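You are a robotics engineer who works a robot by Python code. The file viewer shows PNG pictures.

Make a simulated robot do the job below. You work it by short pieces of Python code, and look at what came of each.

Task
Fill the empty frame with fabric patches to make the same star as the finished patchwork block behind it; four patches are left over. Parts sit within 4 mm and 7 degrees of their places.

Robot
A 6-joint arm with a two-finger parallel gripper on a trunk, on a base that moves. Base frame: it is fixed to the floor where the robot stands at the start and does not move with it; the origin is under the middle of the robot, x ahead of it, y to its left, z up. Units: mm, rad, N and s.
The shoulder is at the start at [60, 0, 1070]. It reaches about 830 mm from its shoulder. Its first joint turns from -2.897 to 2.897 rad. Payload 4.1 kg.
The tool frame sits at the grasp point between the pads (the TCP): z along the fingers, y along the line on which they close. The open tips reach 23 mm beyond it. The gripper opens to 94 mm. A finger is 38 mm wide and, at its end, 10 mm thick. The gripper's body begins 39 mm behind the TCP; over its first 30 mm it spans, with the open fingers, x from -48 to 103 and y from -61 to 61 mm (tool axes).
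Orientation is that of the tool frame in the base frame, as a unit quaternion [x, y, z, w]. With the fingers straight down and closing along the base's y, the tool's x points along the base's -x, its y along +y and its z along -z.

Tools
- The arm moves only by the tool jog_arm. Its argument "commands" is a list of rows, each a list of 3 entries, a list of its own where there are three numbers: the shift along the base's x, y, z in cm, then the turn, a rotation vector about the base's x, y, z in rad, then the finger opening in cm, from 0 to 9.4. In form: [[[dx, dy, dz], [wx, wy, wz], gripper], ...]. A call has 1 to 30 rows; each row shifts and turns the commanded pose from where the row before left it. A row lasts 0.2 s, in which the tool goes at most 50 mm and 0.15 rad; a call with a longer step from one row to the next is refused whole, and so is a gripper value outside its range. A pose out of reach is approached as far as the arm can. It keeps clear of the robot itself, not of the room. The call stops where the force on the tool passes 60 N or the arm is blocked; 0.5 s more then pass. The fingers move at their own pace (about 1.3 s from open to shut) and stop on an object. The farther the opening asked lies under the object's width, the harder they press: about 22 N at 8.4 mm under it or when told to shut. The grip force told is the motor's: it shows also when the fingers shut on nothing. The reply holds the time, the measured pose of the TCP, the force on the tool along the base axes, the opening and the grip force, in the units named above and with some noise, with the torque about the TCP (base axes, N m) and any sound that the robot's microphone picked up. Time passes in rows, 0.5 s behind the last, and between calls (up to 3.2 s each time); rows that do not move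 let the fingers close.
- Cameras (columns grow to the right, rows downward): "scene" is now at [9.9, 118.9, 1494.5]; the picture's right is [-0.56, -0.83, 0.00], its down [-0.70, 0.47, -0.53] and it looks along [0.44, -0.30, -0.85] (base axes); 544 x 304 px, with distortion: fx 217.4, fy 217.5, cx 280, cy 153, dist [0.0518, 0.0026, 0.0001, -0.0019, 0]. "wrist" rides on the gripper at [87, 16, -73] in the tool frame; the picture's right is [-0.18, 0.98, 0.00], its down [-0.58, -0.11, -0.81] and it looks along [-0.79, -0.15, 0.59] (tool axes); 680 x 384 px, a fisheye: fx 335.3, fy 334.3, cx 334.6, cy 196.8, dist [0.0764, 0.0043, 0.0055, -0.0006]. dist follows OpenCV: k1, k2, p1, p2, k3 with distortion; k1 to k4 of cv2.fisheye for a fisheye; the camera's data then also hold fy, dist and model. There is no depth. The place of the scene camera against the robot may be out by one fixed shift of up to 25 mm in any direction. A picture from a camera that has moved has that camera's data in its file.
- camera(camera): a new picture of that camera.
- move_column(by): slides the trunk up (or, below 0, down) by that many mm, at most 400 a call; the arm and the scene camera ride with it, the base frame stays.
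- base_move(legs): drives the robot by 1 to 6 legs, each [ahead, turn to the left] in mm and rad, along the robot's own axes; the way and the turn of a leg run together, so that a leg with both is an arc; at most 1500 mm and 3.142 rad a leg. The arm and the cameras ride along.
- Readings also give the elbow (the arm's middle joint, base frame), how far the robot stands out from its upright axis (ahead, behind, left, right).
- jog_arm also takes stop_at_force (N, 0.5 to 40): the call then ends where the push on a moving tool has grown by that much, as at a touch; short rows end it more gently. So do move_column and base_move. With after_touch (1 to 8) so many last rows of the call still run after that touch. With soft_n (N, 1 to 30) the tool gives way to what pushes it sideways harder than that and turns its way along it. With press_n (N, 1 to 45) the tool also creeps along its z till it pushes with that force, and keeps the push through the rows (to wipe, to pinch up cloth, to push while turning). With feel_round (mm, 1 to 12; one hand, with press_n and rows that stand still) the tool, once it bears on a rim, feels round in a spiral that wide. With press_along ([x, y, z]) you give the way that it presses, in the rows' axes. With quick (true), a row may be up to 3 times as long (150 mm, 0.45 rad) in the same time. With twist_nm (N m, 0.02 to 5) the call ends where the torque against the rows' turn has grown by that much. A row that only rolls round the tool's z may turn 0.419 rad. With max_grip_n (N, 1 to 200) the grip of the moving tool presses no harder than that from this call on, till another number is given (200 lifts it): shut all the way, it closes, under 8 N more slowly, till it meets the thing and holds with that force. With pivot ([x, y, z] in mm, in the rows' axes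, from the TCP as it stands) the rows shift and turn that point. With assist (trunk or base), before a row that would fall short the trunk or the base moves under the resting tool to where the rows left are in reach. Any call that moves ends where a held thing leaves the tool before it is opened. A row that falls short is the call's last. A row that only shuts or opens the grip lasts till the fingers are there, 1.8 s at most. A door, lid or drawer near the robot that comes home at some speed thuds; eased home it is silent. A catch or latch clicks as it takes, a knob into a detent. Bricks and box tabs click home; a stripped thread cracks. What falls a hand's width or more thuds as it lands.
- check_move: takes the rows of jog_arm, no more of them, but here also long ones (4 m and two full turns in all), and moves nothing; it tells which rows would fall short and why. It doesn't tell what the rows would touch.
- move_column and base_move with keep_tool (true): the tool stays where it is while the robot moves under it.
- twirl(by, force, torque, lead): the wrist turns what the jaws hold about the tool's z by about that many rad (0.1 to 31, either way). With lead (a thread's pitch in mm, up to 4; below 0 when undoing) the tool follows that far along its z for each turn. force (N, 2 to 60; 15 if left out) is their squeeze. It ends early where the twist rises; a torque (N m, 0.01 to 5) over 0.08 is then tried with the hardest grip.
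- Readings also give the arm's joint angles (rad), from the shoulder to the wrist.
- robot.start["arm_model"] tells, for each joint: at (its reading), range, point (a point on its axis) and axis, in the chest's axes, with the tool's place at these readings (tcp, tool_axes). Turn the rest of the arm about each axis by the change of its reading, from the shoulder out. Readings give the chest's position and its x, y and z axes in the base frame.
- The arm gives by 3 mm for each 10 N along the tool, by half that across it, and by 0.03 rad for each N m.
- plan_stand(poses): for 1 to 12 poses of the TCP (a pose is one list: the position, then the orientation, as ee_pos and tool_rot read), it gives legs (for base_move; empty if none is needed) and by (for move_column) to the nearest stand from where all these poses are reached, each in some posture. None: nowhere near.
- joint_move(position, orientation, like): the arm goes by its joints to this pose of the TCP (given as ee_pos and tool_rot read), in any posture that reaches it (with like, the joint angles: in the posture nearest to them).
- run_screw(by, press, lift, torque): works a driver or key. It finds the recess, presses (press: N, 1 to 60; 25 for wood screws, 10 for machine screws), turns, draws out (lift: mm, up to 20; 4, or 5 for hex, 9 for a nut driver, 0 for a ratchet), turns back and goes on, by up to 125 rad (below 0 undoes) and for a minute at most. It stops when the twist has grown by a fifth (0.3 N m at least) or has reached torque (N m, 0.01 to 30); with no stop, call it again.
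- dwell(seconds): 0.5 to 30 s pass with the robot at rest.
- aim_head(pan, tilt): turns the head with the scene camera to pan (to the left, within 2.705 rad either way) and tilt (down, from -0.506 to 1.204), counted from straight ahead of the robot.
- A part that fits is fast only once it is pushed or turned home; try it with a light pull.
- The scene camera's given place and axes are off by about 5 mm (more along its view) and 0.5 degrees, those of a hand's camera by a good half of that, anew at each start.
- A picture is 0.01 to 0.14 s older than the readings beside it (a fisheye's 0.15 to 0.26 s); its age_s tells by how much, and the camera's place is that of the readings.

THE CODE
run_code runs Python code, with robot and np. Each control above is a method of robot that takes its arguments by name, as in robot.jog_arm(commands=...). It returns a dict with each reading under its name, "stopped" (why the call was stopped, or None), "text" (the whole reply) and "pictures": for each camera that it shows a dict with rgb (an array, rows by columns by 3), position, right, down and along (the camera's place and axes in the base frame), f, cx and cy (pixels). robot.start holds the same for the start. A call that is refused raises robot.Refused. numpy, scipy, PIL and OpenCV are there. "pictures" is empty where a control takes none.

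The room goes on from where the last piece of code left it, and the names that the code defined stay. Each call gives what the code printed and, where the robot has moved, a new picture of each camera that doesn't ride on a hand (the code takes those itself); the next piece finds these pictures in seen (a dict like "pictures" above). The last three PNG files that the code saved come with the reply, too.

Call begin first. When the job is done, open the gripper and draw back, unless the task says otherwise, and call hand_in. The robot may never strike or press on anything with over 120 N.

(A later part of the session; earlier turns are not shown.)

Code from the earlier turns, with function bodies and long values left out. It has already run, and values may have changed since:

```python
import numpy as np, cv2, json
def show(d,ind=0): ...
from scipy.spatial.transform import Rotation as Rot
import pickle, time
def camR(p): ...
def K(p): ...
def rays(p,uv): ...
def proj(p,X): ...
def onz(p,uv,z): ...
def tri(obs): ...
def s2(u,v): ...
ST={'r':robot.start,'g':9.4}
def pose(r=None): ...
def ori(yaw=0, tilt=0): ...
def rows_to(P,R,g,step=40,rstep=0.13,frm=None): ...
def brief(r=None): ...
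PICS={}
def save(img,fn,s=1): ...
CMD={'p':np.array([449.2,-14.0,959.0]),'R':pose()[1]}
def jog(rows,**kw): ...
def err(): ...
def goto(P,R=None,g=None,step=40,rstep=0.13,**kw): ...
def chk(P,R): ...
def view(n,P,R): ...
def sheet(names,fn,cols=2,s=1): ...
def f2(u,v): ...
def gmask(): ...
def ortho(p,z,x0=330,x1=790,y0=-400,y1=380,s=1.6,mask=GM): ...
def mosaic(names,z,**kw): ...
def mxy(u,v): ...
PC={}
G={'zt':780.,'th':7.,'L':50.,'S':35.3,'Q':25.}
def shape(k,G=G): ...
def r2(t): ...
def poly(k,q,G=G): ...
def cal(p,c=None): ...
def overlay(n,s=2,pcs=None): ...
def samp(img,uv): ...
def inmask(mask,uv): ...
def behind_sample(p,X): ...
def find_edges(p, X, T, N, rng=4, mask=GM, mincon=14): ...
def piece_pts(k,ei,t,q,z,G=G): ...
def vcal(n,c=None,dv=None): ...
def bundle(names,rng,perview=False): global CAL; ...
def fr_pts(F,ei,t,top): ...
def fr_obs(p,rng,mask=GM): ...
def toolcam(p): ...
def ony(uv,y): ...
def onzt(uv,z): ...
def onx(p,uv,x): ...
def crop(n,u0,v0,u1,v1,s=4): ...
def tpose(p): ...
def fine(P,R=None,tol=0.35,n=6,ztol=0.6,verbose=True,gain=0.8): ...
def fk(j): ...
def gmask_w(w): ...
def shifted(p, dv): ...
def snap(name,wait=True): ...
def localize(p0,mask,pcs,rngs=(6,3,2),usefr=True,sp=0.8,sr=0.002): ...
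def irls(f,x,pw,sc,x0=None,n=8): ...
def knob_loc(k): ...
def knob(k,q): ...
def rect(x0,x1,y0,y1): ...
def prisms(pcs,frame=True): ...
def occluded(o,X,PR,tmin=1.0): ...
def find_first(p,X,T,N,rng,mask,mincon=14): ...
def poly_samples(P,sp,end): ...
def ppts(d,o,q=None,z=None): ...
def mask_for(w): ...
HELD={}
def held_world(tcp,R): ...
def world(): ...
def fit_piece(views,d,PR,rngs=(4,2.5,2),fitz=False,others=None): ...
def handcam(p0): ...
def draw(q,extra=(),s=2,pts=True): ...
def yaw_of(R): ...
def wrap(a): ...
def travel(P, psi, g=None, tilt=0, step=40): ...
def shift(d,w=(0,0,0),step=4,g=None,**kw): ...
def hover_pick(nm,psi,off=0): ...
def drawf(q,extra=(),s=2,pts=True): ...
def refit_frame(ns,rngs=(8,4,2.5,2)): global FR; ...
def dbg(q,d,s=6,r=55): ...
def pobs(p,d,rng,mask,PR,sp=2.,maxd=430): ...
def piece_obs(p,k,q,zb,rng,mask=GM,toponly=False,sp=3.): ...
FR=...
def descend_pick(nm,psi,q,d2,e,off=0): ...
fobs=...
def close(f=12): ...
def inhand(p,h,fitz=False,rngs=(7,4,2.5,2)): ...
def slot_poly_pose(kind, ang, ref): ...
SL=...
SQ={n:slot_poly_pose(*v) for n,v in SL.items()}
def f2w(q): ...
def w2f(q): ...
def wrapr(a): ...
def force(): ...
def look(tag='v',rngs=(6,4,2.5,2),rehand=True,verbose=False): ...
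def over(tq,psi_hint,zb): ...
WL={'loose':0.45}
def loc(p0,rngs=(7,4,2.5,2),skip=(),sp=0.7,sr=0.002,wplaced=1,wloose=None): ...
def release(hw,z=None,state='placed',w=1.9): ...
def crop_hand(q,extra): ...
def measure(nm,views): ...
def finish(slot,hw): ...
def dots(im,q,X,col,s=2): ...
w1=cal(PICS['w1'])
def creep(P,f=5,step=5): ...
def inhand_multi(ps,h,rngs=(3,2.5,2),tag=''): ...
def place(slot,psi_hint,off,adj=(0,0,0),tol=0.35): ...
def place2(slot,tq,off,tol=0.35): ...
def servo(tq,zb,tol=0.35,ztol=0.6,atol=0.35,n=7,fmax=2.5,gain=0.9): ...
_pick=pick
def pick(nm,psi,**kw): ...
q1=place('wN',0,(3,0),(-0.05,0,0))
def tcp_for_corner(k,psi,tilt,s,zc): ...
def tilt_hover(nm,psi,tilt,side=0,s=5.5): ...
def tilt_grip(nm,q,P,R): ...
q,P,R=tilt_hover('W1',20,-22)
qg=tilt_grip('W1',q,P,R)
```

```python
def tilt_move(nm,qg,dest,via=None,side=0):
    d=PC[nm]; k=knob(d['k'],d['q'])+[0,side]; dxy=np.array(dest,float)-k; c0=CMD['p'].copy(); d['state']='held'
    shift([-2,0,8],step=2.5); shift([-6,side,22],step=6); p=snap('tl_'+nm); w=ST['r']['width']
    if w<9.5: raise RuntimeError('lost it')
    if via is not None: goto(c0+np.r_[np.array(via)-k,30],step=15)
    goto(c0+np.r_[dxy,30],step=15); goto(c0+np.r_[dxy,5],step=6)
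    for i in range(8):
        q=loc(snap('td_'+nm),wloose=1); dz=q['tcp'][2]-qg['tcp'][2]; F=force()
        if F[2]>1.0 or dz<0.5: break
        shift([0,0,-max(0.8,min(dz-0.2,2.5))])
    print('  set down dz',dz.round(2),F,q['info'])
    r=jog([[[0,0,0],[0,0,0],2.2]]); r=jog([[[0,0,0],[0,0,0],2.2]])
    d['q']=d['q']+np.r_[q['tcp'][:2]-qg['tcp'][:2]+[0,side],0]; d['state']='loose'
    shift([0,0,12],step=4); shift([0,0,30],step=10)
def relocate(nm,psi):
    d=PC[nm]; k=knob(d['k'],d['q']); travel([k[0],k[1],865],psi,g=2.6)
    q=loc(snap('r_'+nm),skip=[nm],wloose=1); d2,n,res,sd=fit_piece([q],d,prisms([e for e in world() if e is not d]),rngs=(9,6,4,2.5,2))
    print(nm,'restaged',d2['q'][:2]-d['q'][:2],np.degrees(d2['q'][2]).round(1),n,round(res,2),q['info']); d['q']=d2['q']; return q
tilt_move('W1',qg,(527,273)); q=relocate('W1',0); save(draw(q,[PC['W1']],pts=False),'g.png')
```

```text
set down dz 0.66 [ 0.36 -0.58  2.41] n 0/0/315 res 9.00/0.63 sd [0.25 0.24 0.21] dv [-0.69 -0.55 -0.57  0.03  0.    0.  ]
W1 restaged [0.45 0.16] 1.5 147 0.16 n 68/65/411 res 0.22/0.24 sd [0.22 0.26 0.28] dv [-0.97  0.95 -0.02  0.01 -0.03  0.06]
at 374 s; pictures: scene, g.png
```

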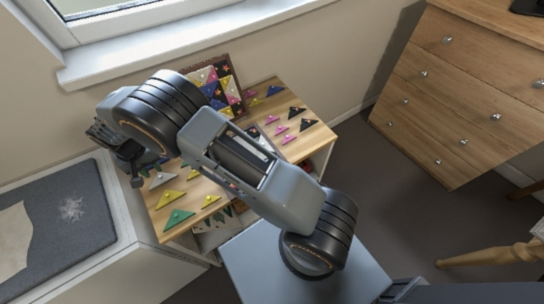

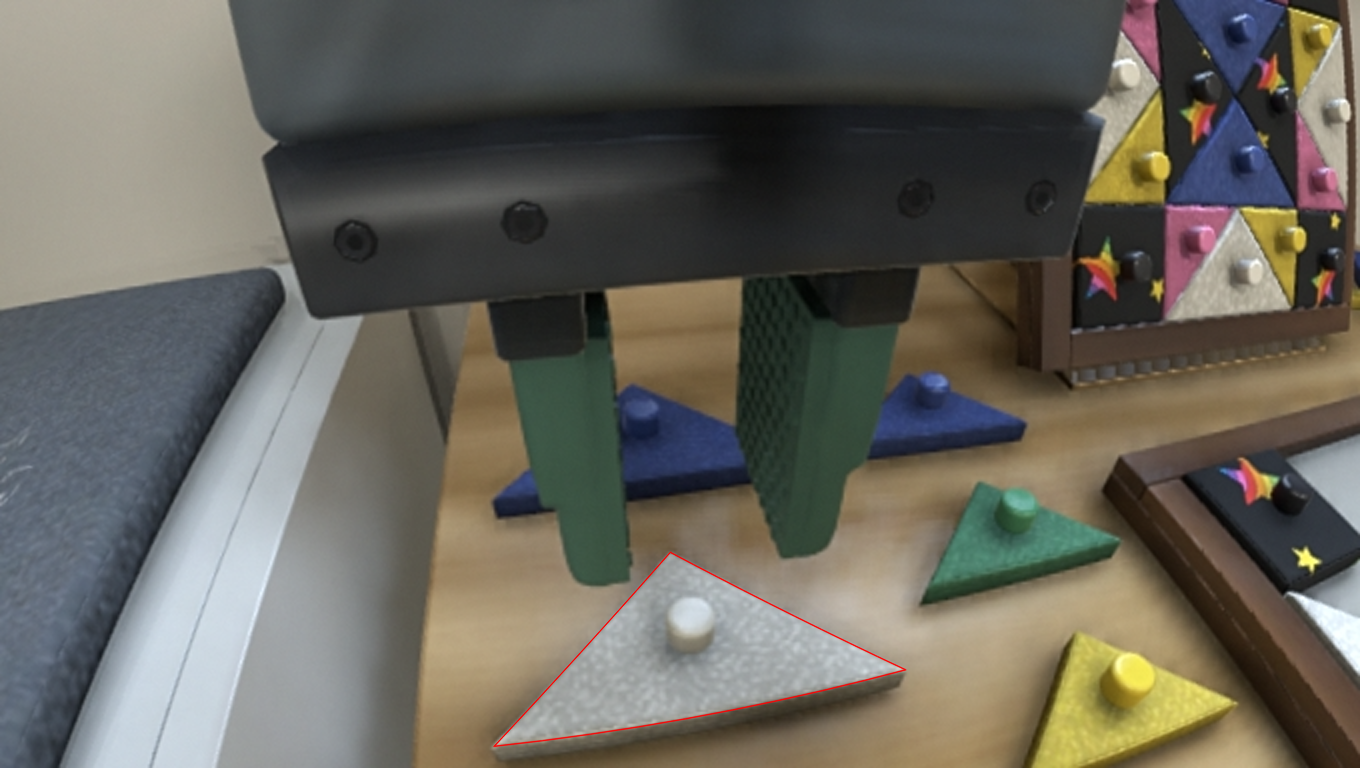

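```python
pick('W1',-45); travel([480,120,865],45); q1=place('wF',135,(-3,0)); save(draw(q1,[PC['W1']],pts=False),'g1.png')
def small_dir(slot):
    k,ang,ref=SL[slot]; P=poly('S',SQ[slot]); v=P[np.abs(P).max(1).argmax()]; d=knob('S',SQ[slot])-v; return d/np.linalg.norm(d)
def do_small(nm,slot,psi=0,picked=False):
    if not picked: pick(nm,psi)
    d=small_dir(slot); q1=place(slot,SL[slot][1]+psi,d*4,np.r_[-0.4*d,0]); return q1
travel([480,100,865],45,g=2.6)
q1=do_small('Y2','yF'); save(draw(q1,[PC['Y2']],pts=False),'g2.png')
```

```text
W1 seen off by [0.07 0.03] -0.2 69 0.2 n 35/182/573 res 0.14/0.26 sd [0.08 0.1  0.09] dv [-1.41  0.59 -0.27  0.17 -0.05  0.14]
  pick err [-0.55  0.2 ] -0.53 F [ 0.14 -0.13  0.1 ] 1
  in hand [-3.39 -2.51] 46.25 z -36.78 knob [-0.55  0.46] 59 0.17 [0.13 0.11] 0.16 0.0
  in hand [-3.52 -2.44] 46.27 z -36.78 knob [-0.68  0.53] 72 0.3 [0.14 0.11] 0.15 0.0
  hand knob [-0.62  0.51] ang 46.31 z -36.78 134 0.25
  hand hover knob [-0.53  0.44] ang 46.30 z -36.78 83 0.2
  hand all knob [-0.59  0.49] ang 46.31 z -36.78 216 0.22
  2 e [ 0.41 -0.11 -0.09] a -0.13 tilt [ 0.13 -0.36] F [-0.58 -0.26  0.23] n 67/341/694 res 0.11/0.23 sd [0.17 0.12 0.16]
  1 e [-0.46  0.34  0.02] a -0.12 tilt [0.02 0.29] F [ 0.07  0.56 -0.14] n 51/313/632 res 0.11/0.21 sd [0.16 0.09 0.14]
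  6 e [-0.29 -0.06 -0.6 ] a -0.14 tilt [ 0.1  -0.05] F [-0.39 -0.05 -0.1 ] n 51/312/629 res 0.08/0.21 sd [0.16 0.09 0.14]
  after release moved [-0.37  0.28] -0.09 50 0.11 w 19.2
W1 -> wF as held [0.29 0.06] 0.14 as seen [-0.07  0.16] -0.2 88 0.2 [0.07 0.15]
Y2 seen off by [-0.08  0.35] 0.1 73 0.19 n 64/299/648 res 0.24/0.31 sd [0.09 0.1  0.07] dv [-0.05  0.68  0.04  0.01 -0.23  0.03]
  pick err [0.31 0.49] -0.25 F [-0.22  0.35  0.14] 0
  in hand [-1.76  0.29] -1.17 z -37.25 knob [1.1  0.23] 41 0.24 [0.12 0.33] 0.45 0.0
  in hand [-1.97  0.45] -1.05 z -37.25 knob [0.89 0.4 ] 72 0.18 [0.07 0.23] 0.22 0.0
  hand knob [0.93 0.5 ] ang -0.91 z -37.25 113 0.18
  hand hover knob [0.97 0.49] ang -0.91 z -37.25 67 0.12
  hand all knob [0.95 0.5 ] ang -0.92 z -37.25 180 0.16
  4 e [ 0.52  0.67 -1.08] a -0.04 tilt [-0.07 -0.29] F [ 0.1  -0.1   0.17] n 55/140/500 res 3.68/0.27 sd [0.13 0.28 0.3 ]
Traceback (most recent call last):
  File "code46", line 9, in <module>
    q1=do_small('Y2','yF'); save(draw(q1,[PC['Y2']],pts=False),'g2.png')
  File "code46", line 7, in do_small
    d=small_dir(slot); q1=place(slot,SL[slot][1]+psi,d*4,np.r_[-0.4*d,0]); return q1
                          ~~~~~^^^^^^^^^^^^^^^^^^^^^^^^^^^^^^^^^^^^^^^^^^
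  File "code42", line 18, in place
    return place2(slot,tq,off,tol)
  File "code42", line 21, in place2
    if not ok or q['nf']<30 or q['rf']>0.6: save(drawf(q,world()+[hw]),'g.png'); raise RuntimeError('hover check')
                                                                                 ^^^^^^^^^^^^^^^^^^^^^^^^^^^^^^^^^
RuntimeError: hover check
at 433 s; pictures: scene, g1.png, g.png
```

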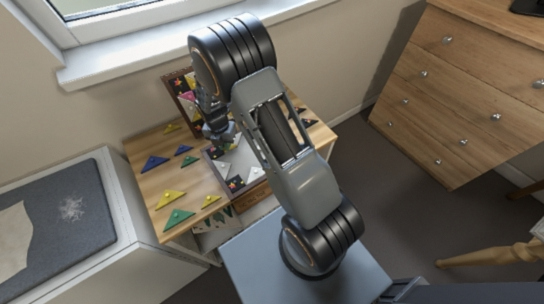

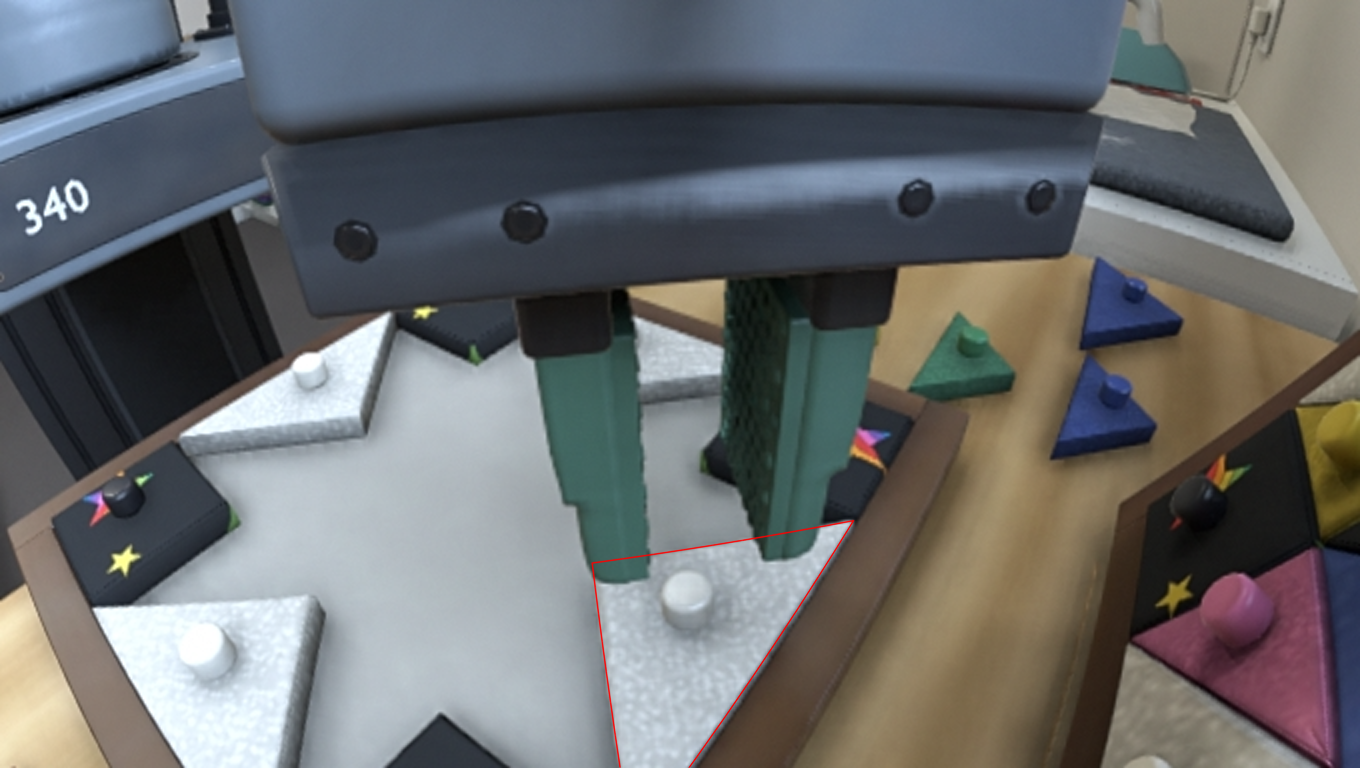

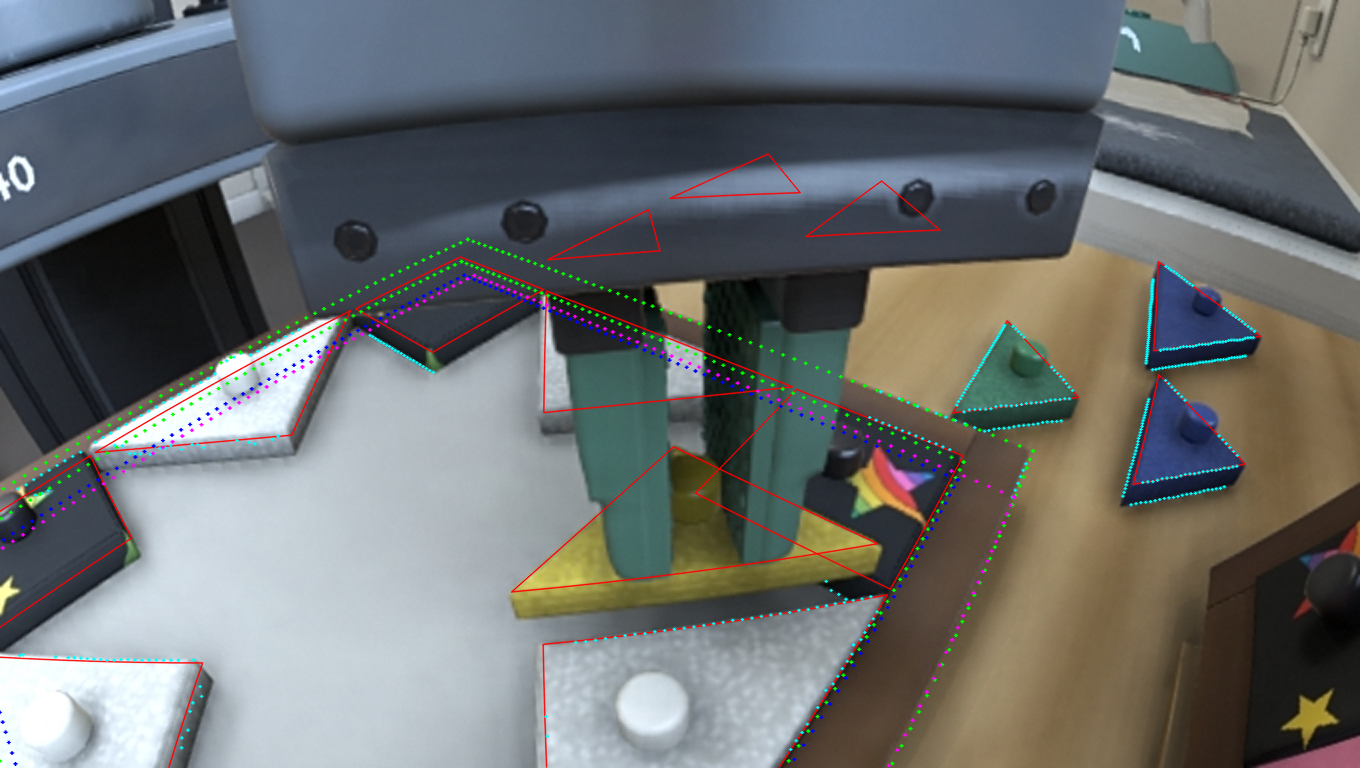

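```python
print(PICS['v']['loc']['info'])
for n in ['up_W1','h_Y2','k_Y2','l_Y2','v0']:
    hh=dict(HELD); 
    if n in ('up_W1','h_Y2'): HELD.clear()
    q=loc(PICS[n]); print(n,PICS[n]['tcp'],q['info']); HELD.update(hh)
c=CMD['p'].copy(); travel([c[0],c[1],880],yaw_of(CMD['R']),step=10)
travel([450,0,900],60); q=loc(snap('f4')); print(q['info']); a=drawf(q,world(),pts=False); save(a,'g1.png')
travel([420,0,900],-30); q=loc(snap('f5')); print(q['info']); a=drawf(q,world(),pts=False); save(a,'g2.png')
```

```text
n 55/140/500 res 3.68/0.27 sd [0.13 0.28 0.3 ] dv [ 2.4  -2.05 -0.73 -0.09  0.08 -0.04]
up_W1 [519.78  -2.65 864.72] n 89/476/870 res 0.13/0.27 sd [0.12 0.15 0.18] dv [ 1.64  0.63  0.1  -0.02 -0.06  0.08]
h_Y2 [483.03 166.5  829.28] n 64/301/595 res 0.28/0.33 sd [0.16 0.15 0.12] dv [ 0.01  0.79  0.02 -0.03 -0.14  0.02]
k_Y2 [483.52 169.46 817.11] n 47/295/467 res 0.36/0.38 sd [0.15 0.15 0.12] dv [-0.62 -0.51 -0.77 -0.1  -0.05  0.03]
l_Y2 [483.   166.69 867.1 ] n 76/333/636 res 0.33/0.26 sd [0.24 0.2  0.26] dv [-0.89  1.38 -0.95 -0.02 -0.04  0.03]
v0 [502.27  29.62 845.79] n 49/175/529 res 3.57/0.42 sd [0.16 0.35 0.36] dv [ 1.45 -1.17  0.72 -0.04  0.1   0.01]
n 112/330/727 res 0.06/0.26 sd [0.27 0.22 0.14] dv [ 0.09 -0.75 -0.2  -0.02  0.02 -0.01]
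n 130/370/981 res 0.29/0.30 sd [0.25 0.24 0.16] dv [-0.83  0.62  0.29 -0.05  0.01  0.01]
at 441 s; pictures: scene, g1.png, g2.png
```

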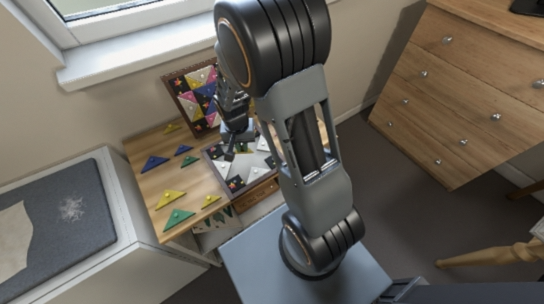

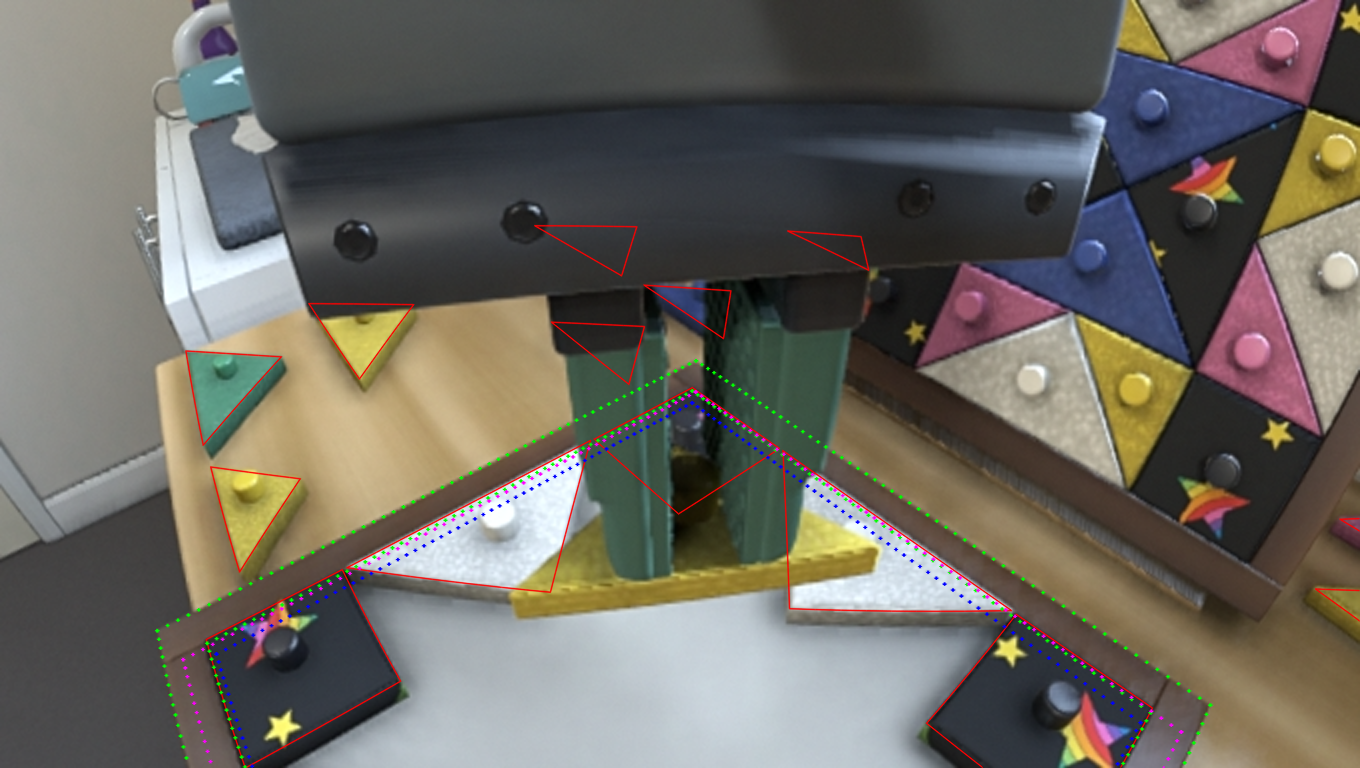

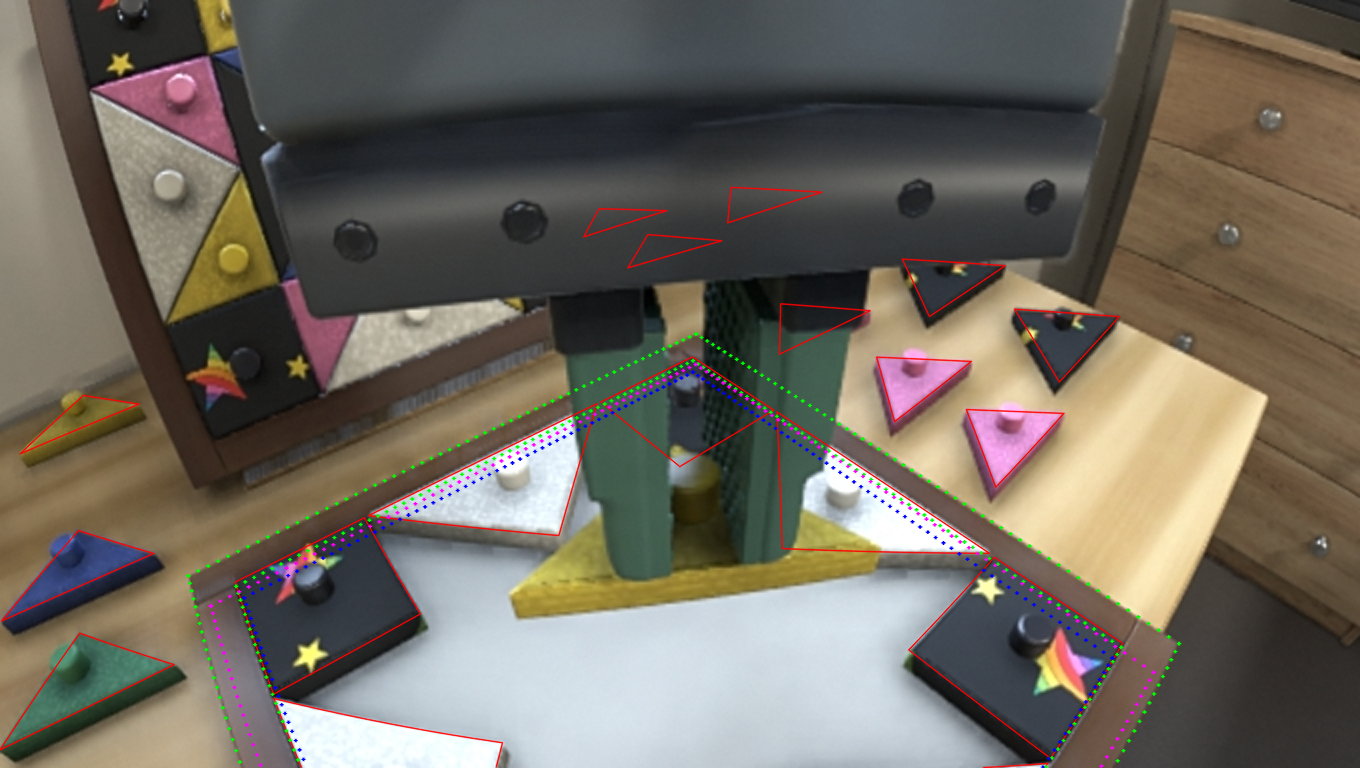

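```python
p=PICS['v']; q=cal(p); save(drawf(q,[d for d in PC.values() if d['state']=='placed'],pts=False),'g1.png'); print(p['tcp'],p['ee'][0],fk(p['j']))
save(p['rgb'][::-1,::-1],'g2.png',2)
```

```text
[499.7   33.48 844.07] [500.   32.7 844.2] [500.74  32.81 843.53]
at 441 s; pictures: g1.png, g2.png
```

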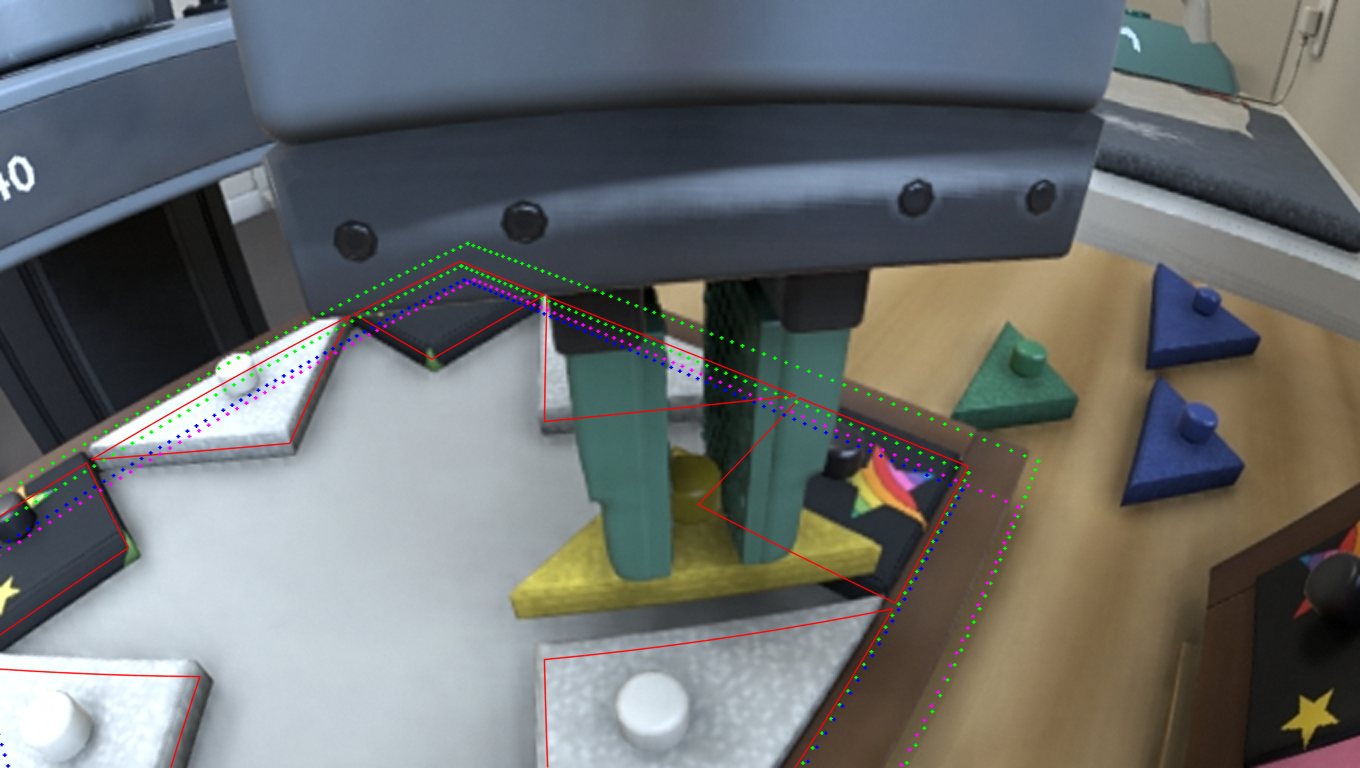

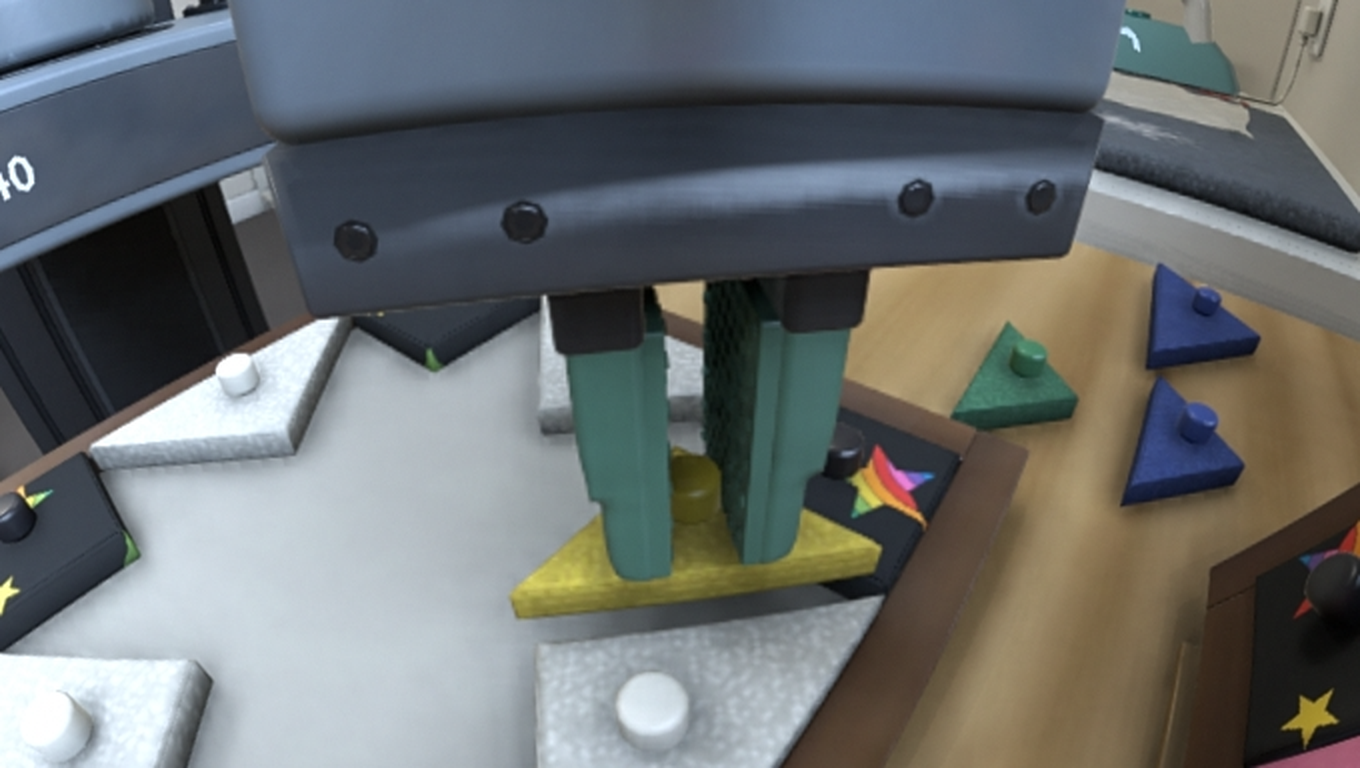

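```python
def loc_obs(p,p0,dv,rng,mask,skip,wloose,wplaced):
    q=shifted(p,dv); PR=prisms(world()+held_world(p0['tcp']+dv[:3],p0['tR']))
    L=[l+(np.full(len(l[0]),1.3),) for l in fobs(q,rng,mask,PR)]; nf=sum(len(l[0]) for l in L); npl=0
    for nm,d in PC.items():
        if d['state']=='held' or nm in skip: continue
        o=pobs(q,d,rng,mask,PR)
        if o:
            L.append((ppts(d,o),o['m'],o['n'],np.full(len(o['t']),wloose if d['state']=='loose' else 0.8*wplaced))); npl+=len(o['t'])*(d['state']=='placed')
    X,M,N,W=[np.concatenate([l[i] for l in L]) for i in range(4)]
    return X,M,N,W*np.minimum(1,170/np.linalg.norm(X-q['position'],axis=1)),nf,npl
def loc1(p,p0,dv,rngs,mask,skip,sp,sr,wplaced,wloose):
    for rng in rngs:
        X,M,N,W,nf,npl=loc_obs(p,p0,dv,rng,mask,skip,wloose,wplaced)
        f=lambda v:((proj(shifted(p,v),X)-M)*N).sum(1)
        pw=np.array([1/sp]*3+[1/sr]*3); r0=f(dv); J=np.array([(f(dv+1e-4*e)-r0)/1e-4 for e in np.eye(6)]).T
        for it in range(8):
            r_=f(dv); w=W**2/(1+(r_/(rng/3.5 if rng>3 else rng/5))**2); H=(J.T*w)@J+np.diag(pw**2); dv=dv-np.linalg.solve(H,(J.T*w)@r_+pw**2*dv)
    r_=np.abs(f(dv)); return dv,(W**2/(1+(r_/0.6)**2)).sum(),r_,nf,npl,H,M
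def loc(p0,rngs=(7,4,2.5,2),skip=(),sp=0.9,sr=0.002,wplaced=1,wloose=None,multi=None,verbose=False):
    wloose=WL['loose'] if wloose is None else wloose
    mask=mask_for(p0['width']); p=cal(p0); p['fl']=p0['rgb'].astype(np.float32)
    starts=[np.zeros(6)]+[np.r_[a,b,c,0,0,0.] for a,b,c in [(2,0,-1),(-2,0,-1),(0,2,-1),(0,-2,-1),(0,0,1.5)]]
    best=None
    for j,s0 in enumerate(starts):
        o=loc1(p,p0,s0,rngs if j==0 else (4,3,2),mask,skip,sp,sr,wplaced,wloose)
        if verbose: print(s0[:3],o[0][:3],np.degrees(o[0][3:]),o[1].round(1),o[3],o[4],np.median(o[2][:o[3]]).round(2))
        if best is None or o[1]>best[1]*1.01: best=o
        if j==0 and not multi and np.median(o[2])<0.36 and (o[3]<10 or np.median(o[2][:o[3]])<0.3) and np.abs(o[0][:3]).max()<2: break
    dv,sc,r_,nf,npl,H,M=best
    q=shifted(p,dv); q['tcp']=p0['tcp']+dv[:3]; q['tR']=Rot.from_rotvec(dv[3:])*p0['tR']; q['mask']=mask
    q['nf']=nf; q['rf']=np.median(r_[:nf]) if nf else 9; q['dv']=dv
    q['info']='n %d/%d/%d res %.2f/%.2f sd %s dv %s'%(nf,npl,len(r_),q['rf'],np.median(r_),np.sqrt(np.diag(np.linalg.inv(H)))[:3],np.r_[dv[:3],np.degrees(dv[3:])]); q['M']=M
    p0['loc']=q; return q
t0=time.time()
for n in ['v0','v']:
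    q=loc(PICS[n],multi=True,verbose=True); print(q['info'],time.time()-t0)
save(drawf(q,[d for d in PC.values() if d['state']!='held']),'g1.png')
```

```text
[0. 0. 0.] [ 1.64  0.68 -1.08] [ 0.09 -0.08 -0.03] 154.4 51 364 0.12
[ 2.  0. -1.] [ 1.65  0.68 -1.08] [ 0.09 -0.08 -0.03] 154.6 51 364 0.12
[-2.  0. -1.] [ 1.62  0.68 -1.09] [ 0.09 -0.08 -0.03] 154.4 51 362 0.13
[ 0.  2. -1.] [ 1.64  0.68 -1.08] [ 0.09 -0.08 -0.03] 154.8 51 364 0.1
[ 0. -2. -1.] [ 1.64  0.68 -1.08] [ 0.09 -0.08 -0.03] 154.6 51 364 0.11
[0.  0.  1.5] [ 1.37 -0.65  0.07] [ 0.02 -0.04 -0.03] 82.5 23 151 0.47
n 51/364/720 res 0.12/0.26 sd [0.14 0.14 0.16] dv [ 1.64  0.68 -1.08  0.09 -0.08 -0.03] 11.543714761734009
[0. 0. 0.] [ 2.54 -0.66 -2.27] [ 0.06 -0.09  0.03] 160.6 52 358 0.1
[ 2.  0. -1.] [ 2.55 -0.67 -2.26] [ 0.06 -0.09  0.03] 161.0 52 359 0.11
[-2.  0. -1.] [-1.14 -3.26  0.2 ] [-0.12  0.12 -0.08] 63.6 45 106 0.11
[ 0.  2. -1.] [ 2.4  -0.67 -2.36] [ 0.08 -0.08  0.02] 158.8 53 344 0.12
[ 0. -2. -1.] [ 2.53 -0.67 -2.27] [ 0.06 -0.09  0.03] 161.1 52 358 0.11
[0.  0.  1.5] [-0.49 -0.77  0.83] [-0.04  0.07  0.02] 30.4 34 36 0.11
n 52/358/715 res 0.10/0.26 sd [0.14 0.13 0.15] dv [ 2.54 -0.66 -2.27  0.06 -0.09  0.03] 24.778353214263916
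at 441 s; pictures: g1.png
```

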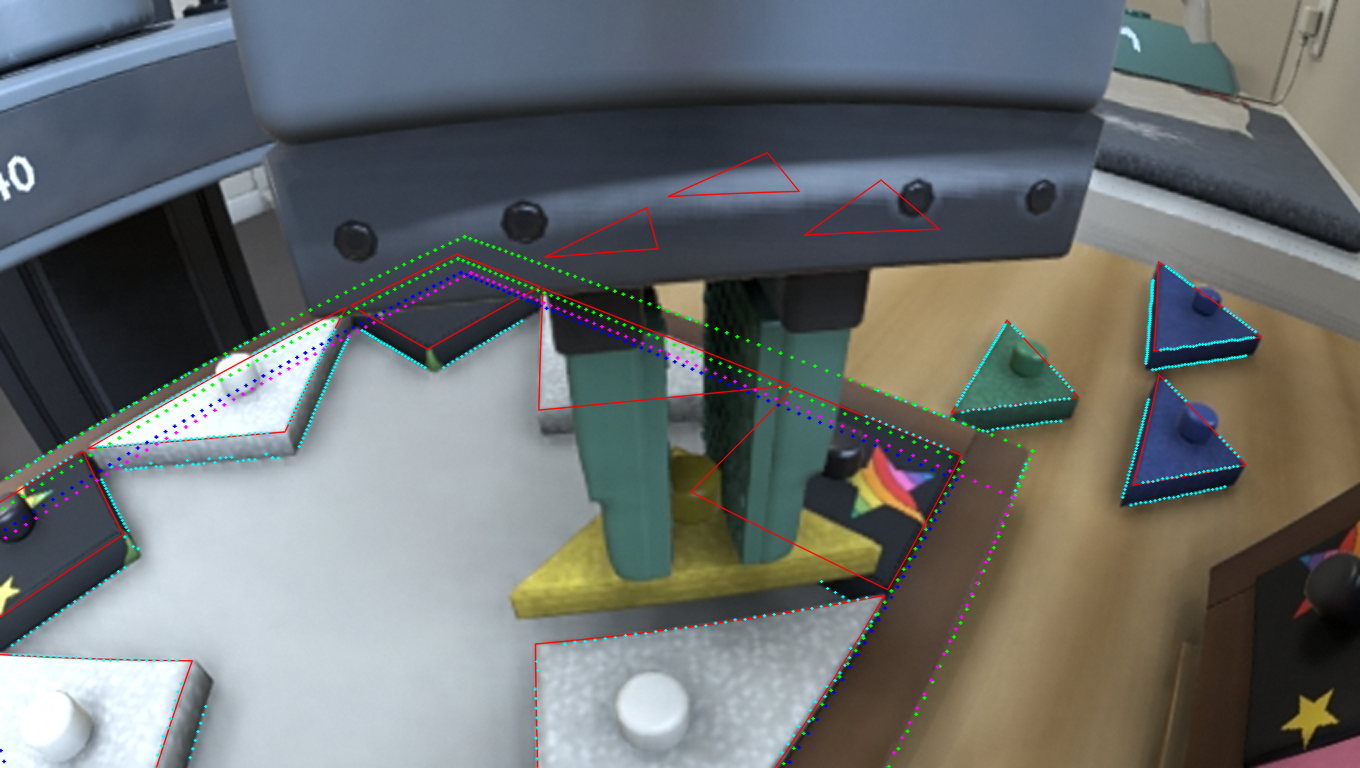

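```python
def look(tag='v',rngs=(7,4,2.5,2)):
    p=snap(tag); q=loc(p,rngs=rngs); hw=held_world(q['tcp'],q['tR'])[0]
    if q['nf']>15 and q['rf']>0.8: save(drawf(q,world()+[hw]),'g.png'); raise RuntimeError('bad fit '+q['info'])
    return q,hw
def place2(slot,tq,off,tol=0.35):
    q,hw,ok=servo(tq+off,805,tol=min(0.7,max(0.4,np.linalg.norm(off)*0.35)),ztol=1.5,atol=0.4)
    if not ok or q['nf']<12 or q['rf']>0.6: save(drawf(q,world()+[hw]),'g.png'); raise RuntimeError('hover check')
    shift([0,0,793.5-hw['z']],step=2)
    q,hw,ok=servo(tq+off*0.6,FR[5]+1.5,tol=1.0,ztol=1.2)
    if not ok: save(drawf(q,world()+[hw]),'g.png'); raise RuntimeError('low check')
    q,hw,ok=servo(tq,FR[5]+0.7,n=10,tol=tol,ztol=0.7)
    if not ok: save(drawf(q,world()+[hw]),'g.png'); raise RuntimeError('final check')
    return finish(slot,hw)
q1=do_small('Y2','yF',picked=True); save(draw(q1,[PC['Y2']],pts=False),'g1.png')
travel([420,120,865],30,g=2.6)
q1=do_small('Y3','yL'); save(draw(q1,[PC['Y3']],pts=False),'g2.png')
```

```text
hand hover knob [0.99 0.49] ang -0.91 z -37.25 68 0.13
  hand all knob [0.96 0.5 ] ang -0.91 z -37.25 182 0.17
  2 e [0.23 0.14 0.66] a -0.07 tilt [0.16 0.14] F [0.08 0.21 0.27] n 52/360/717 res 0.13/0.25 sd [0.13 0.13 0.15]
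  0 e [ 0.9   0.73 -0.81] a -0.06 tilt [0.24 0.18] F [-0.09 -0.27  0.09] n 52/280/634 res 0.10/0.29 sd [0.11 0.12 0.13]
  4 e [0.12 0.06 0.26] a -0.19 tilt [0.24 0.01] F [-2.19  0.07 -1.31] n 42/291/633 res 0.11/0.35 sd [0.15 0.13 0.14]
  FORCE
Traceback (most recent call last):
  File "code50", line 15, in <module>
    q1=do_small('Y2','yF',picked=True); save(draw(q1,[PC['Y2']],pts=False),'g1.png')
  File "code46", line 7, in do_small
    d=small_dir(slot); q1=place(slot,SL[slot][1]+psi,d*4,np.r_[-0.4*d,0]); return q1
                          ~~~~~^^^^^^^^^^^^^^^^^^^^^^^^^^^^^^^^^^^^^^^^^^
  File "code42", line 18, in place
    return place2(slot,tq,off,tol)
  File "code50", line 13, in place2
    if not ok: save(drawf(q,world()+[hw]),'g.png'); raise RuntimeError('final check')
                                                    ^^^^^^^^^^^^^^^^^^^^^^^^^^^^^^^^^
RuntimeError: final check
at 456 s; pictures: scene, g.png
```

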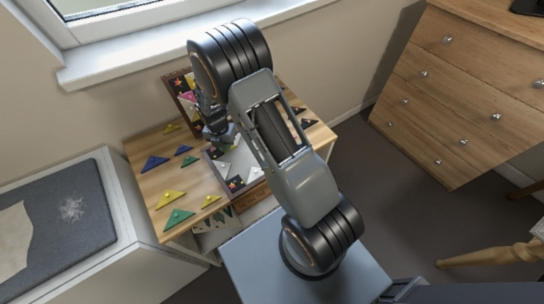

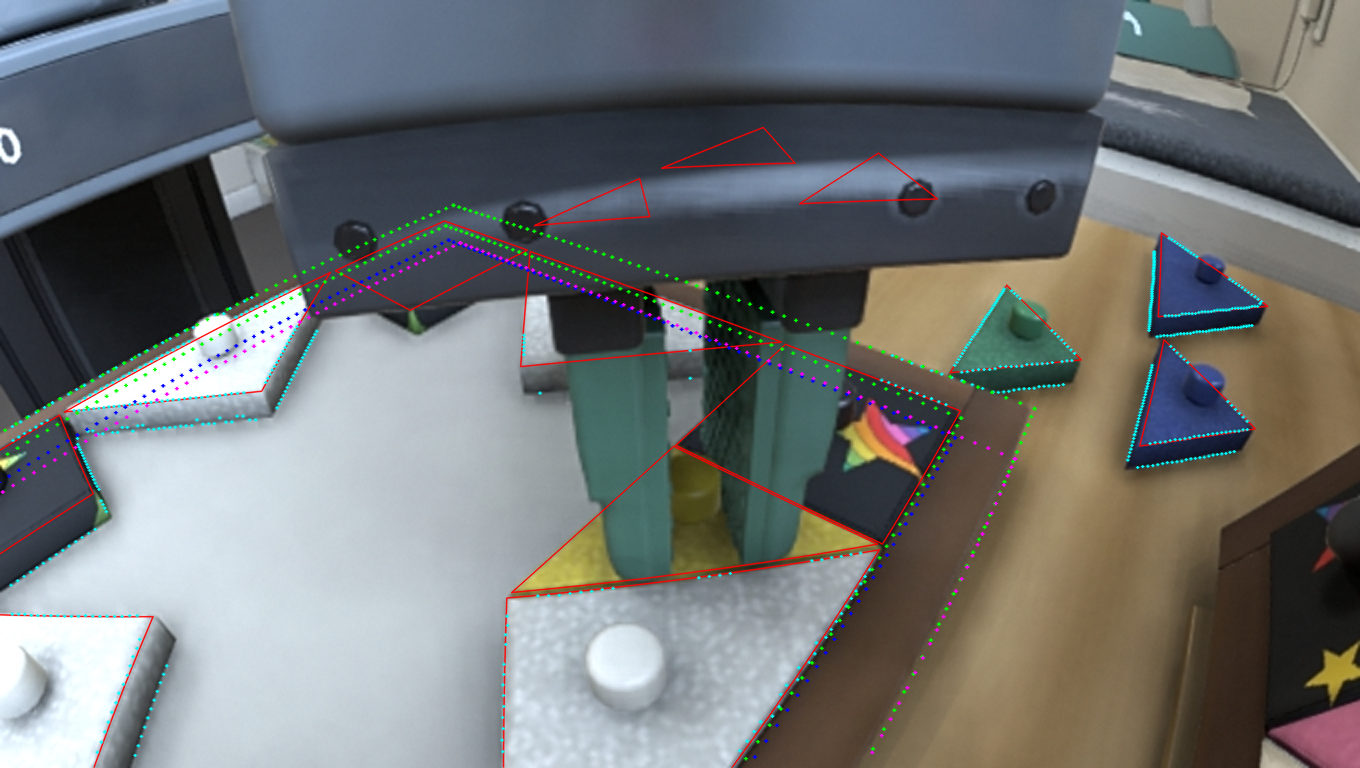

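```python
q=PICS['v']['loc']; hw=held_world(q['tcp'],q['tR'])[0]
q1=finish('yF',hw)
save(PICS['up_Y2']['rgb'][::-1,::-1][200:384,220:500],'g1.png',4.5)
travel([440,0,900],0,g=9.4,tilt=0); travel([490,10,905],0,tilt=35); q=loc(snap('o1')); print(q['info'])
def fortho(q,z,s=5,h=125):
    xs=h-np.arange(int(2*h*s))/s; X=np.stack(np.meshgrid(xs,xs,indexing='ij'),-1)@r2(FR[2]).T+FR[:2]
    X=np.concatenate([X,np.full(X.shape[:2]+(1,),z)],-1); uv=proj(q,X).astype(np.float32)
    return cv2.remap(q['rgb'],uv[...,0],uv[...,1],cv2.INTER_CUBIC)
save(fortho(q,800.2,4),'g2.png')
```

```text
after release moved [0.02 0.08] -0.06 26 0.11 w 19.3
Y2 -> yF as held [0.25 0.1 ] 0.19 as seen [0.32 0.34] 0.31 85 0.23 [0.13 0.12]
n 87/387/1109 res 0.44/0.22 sd [0.23 0.2  0.18] dv [ 0.04 -1.03  0.43 -0.12  0.    0.01]
at 466 s; pictures: scene, g1.png, g2.png
```

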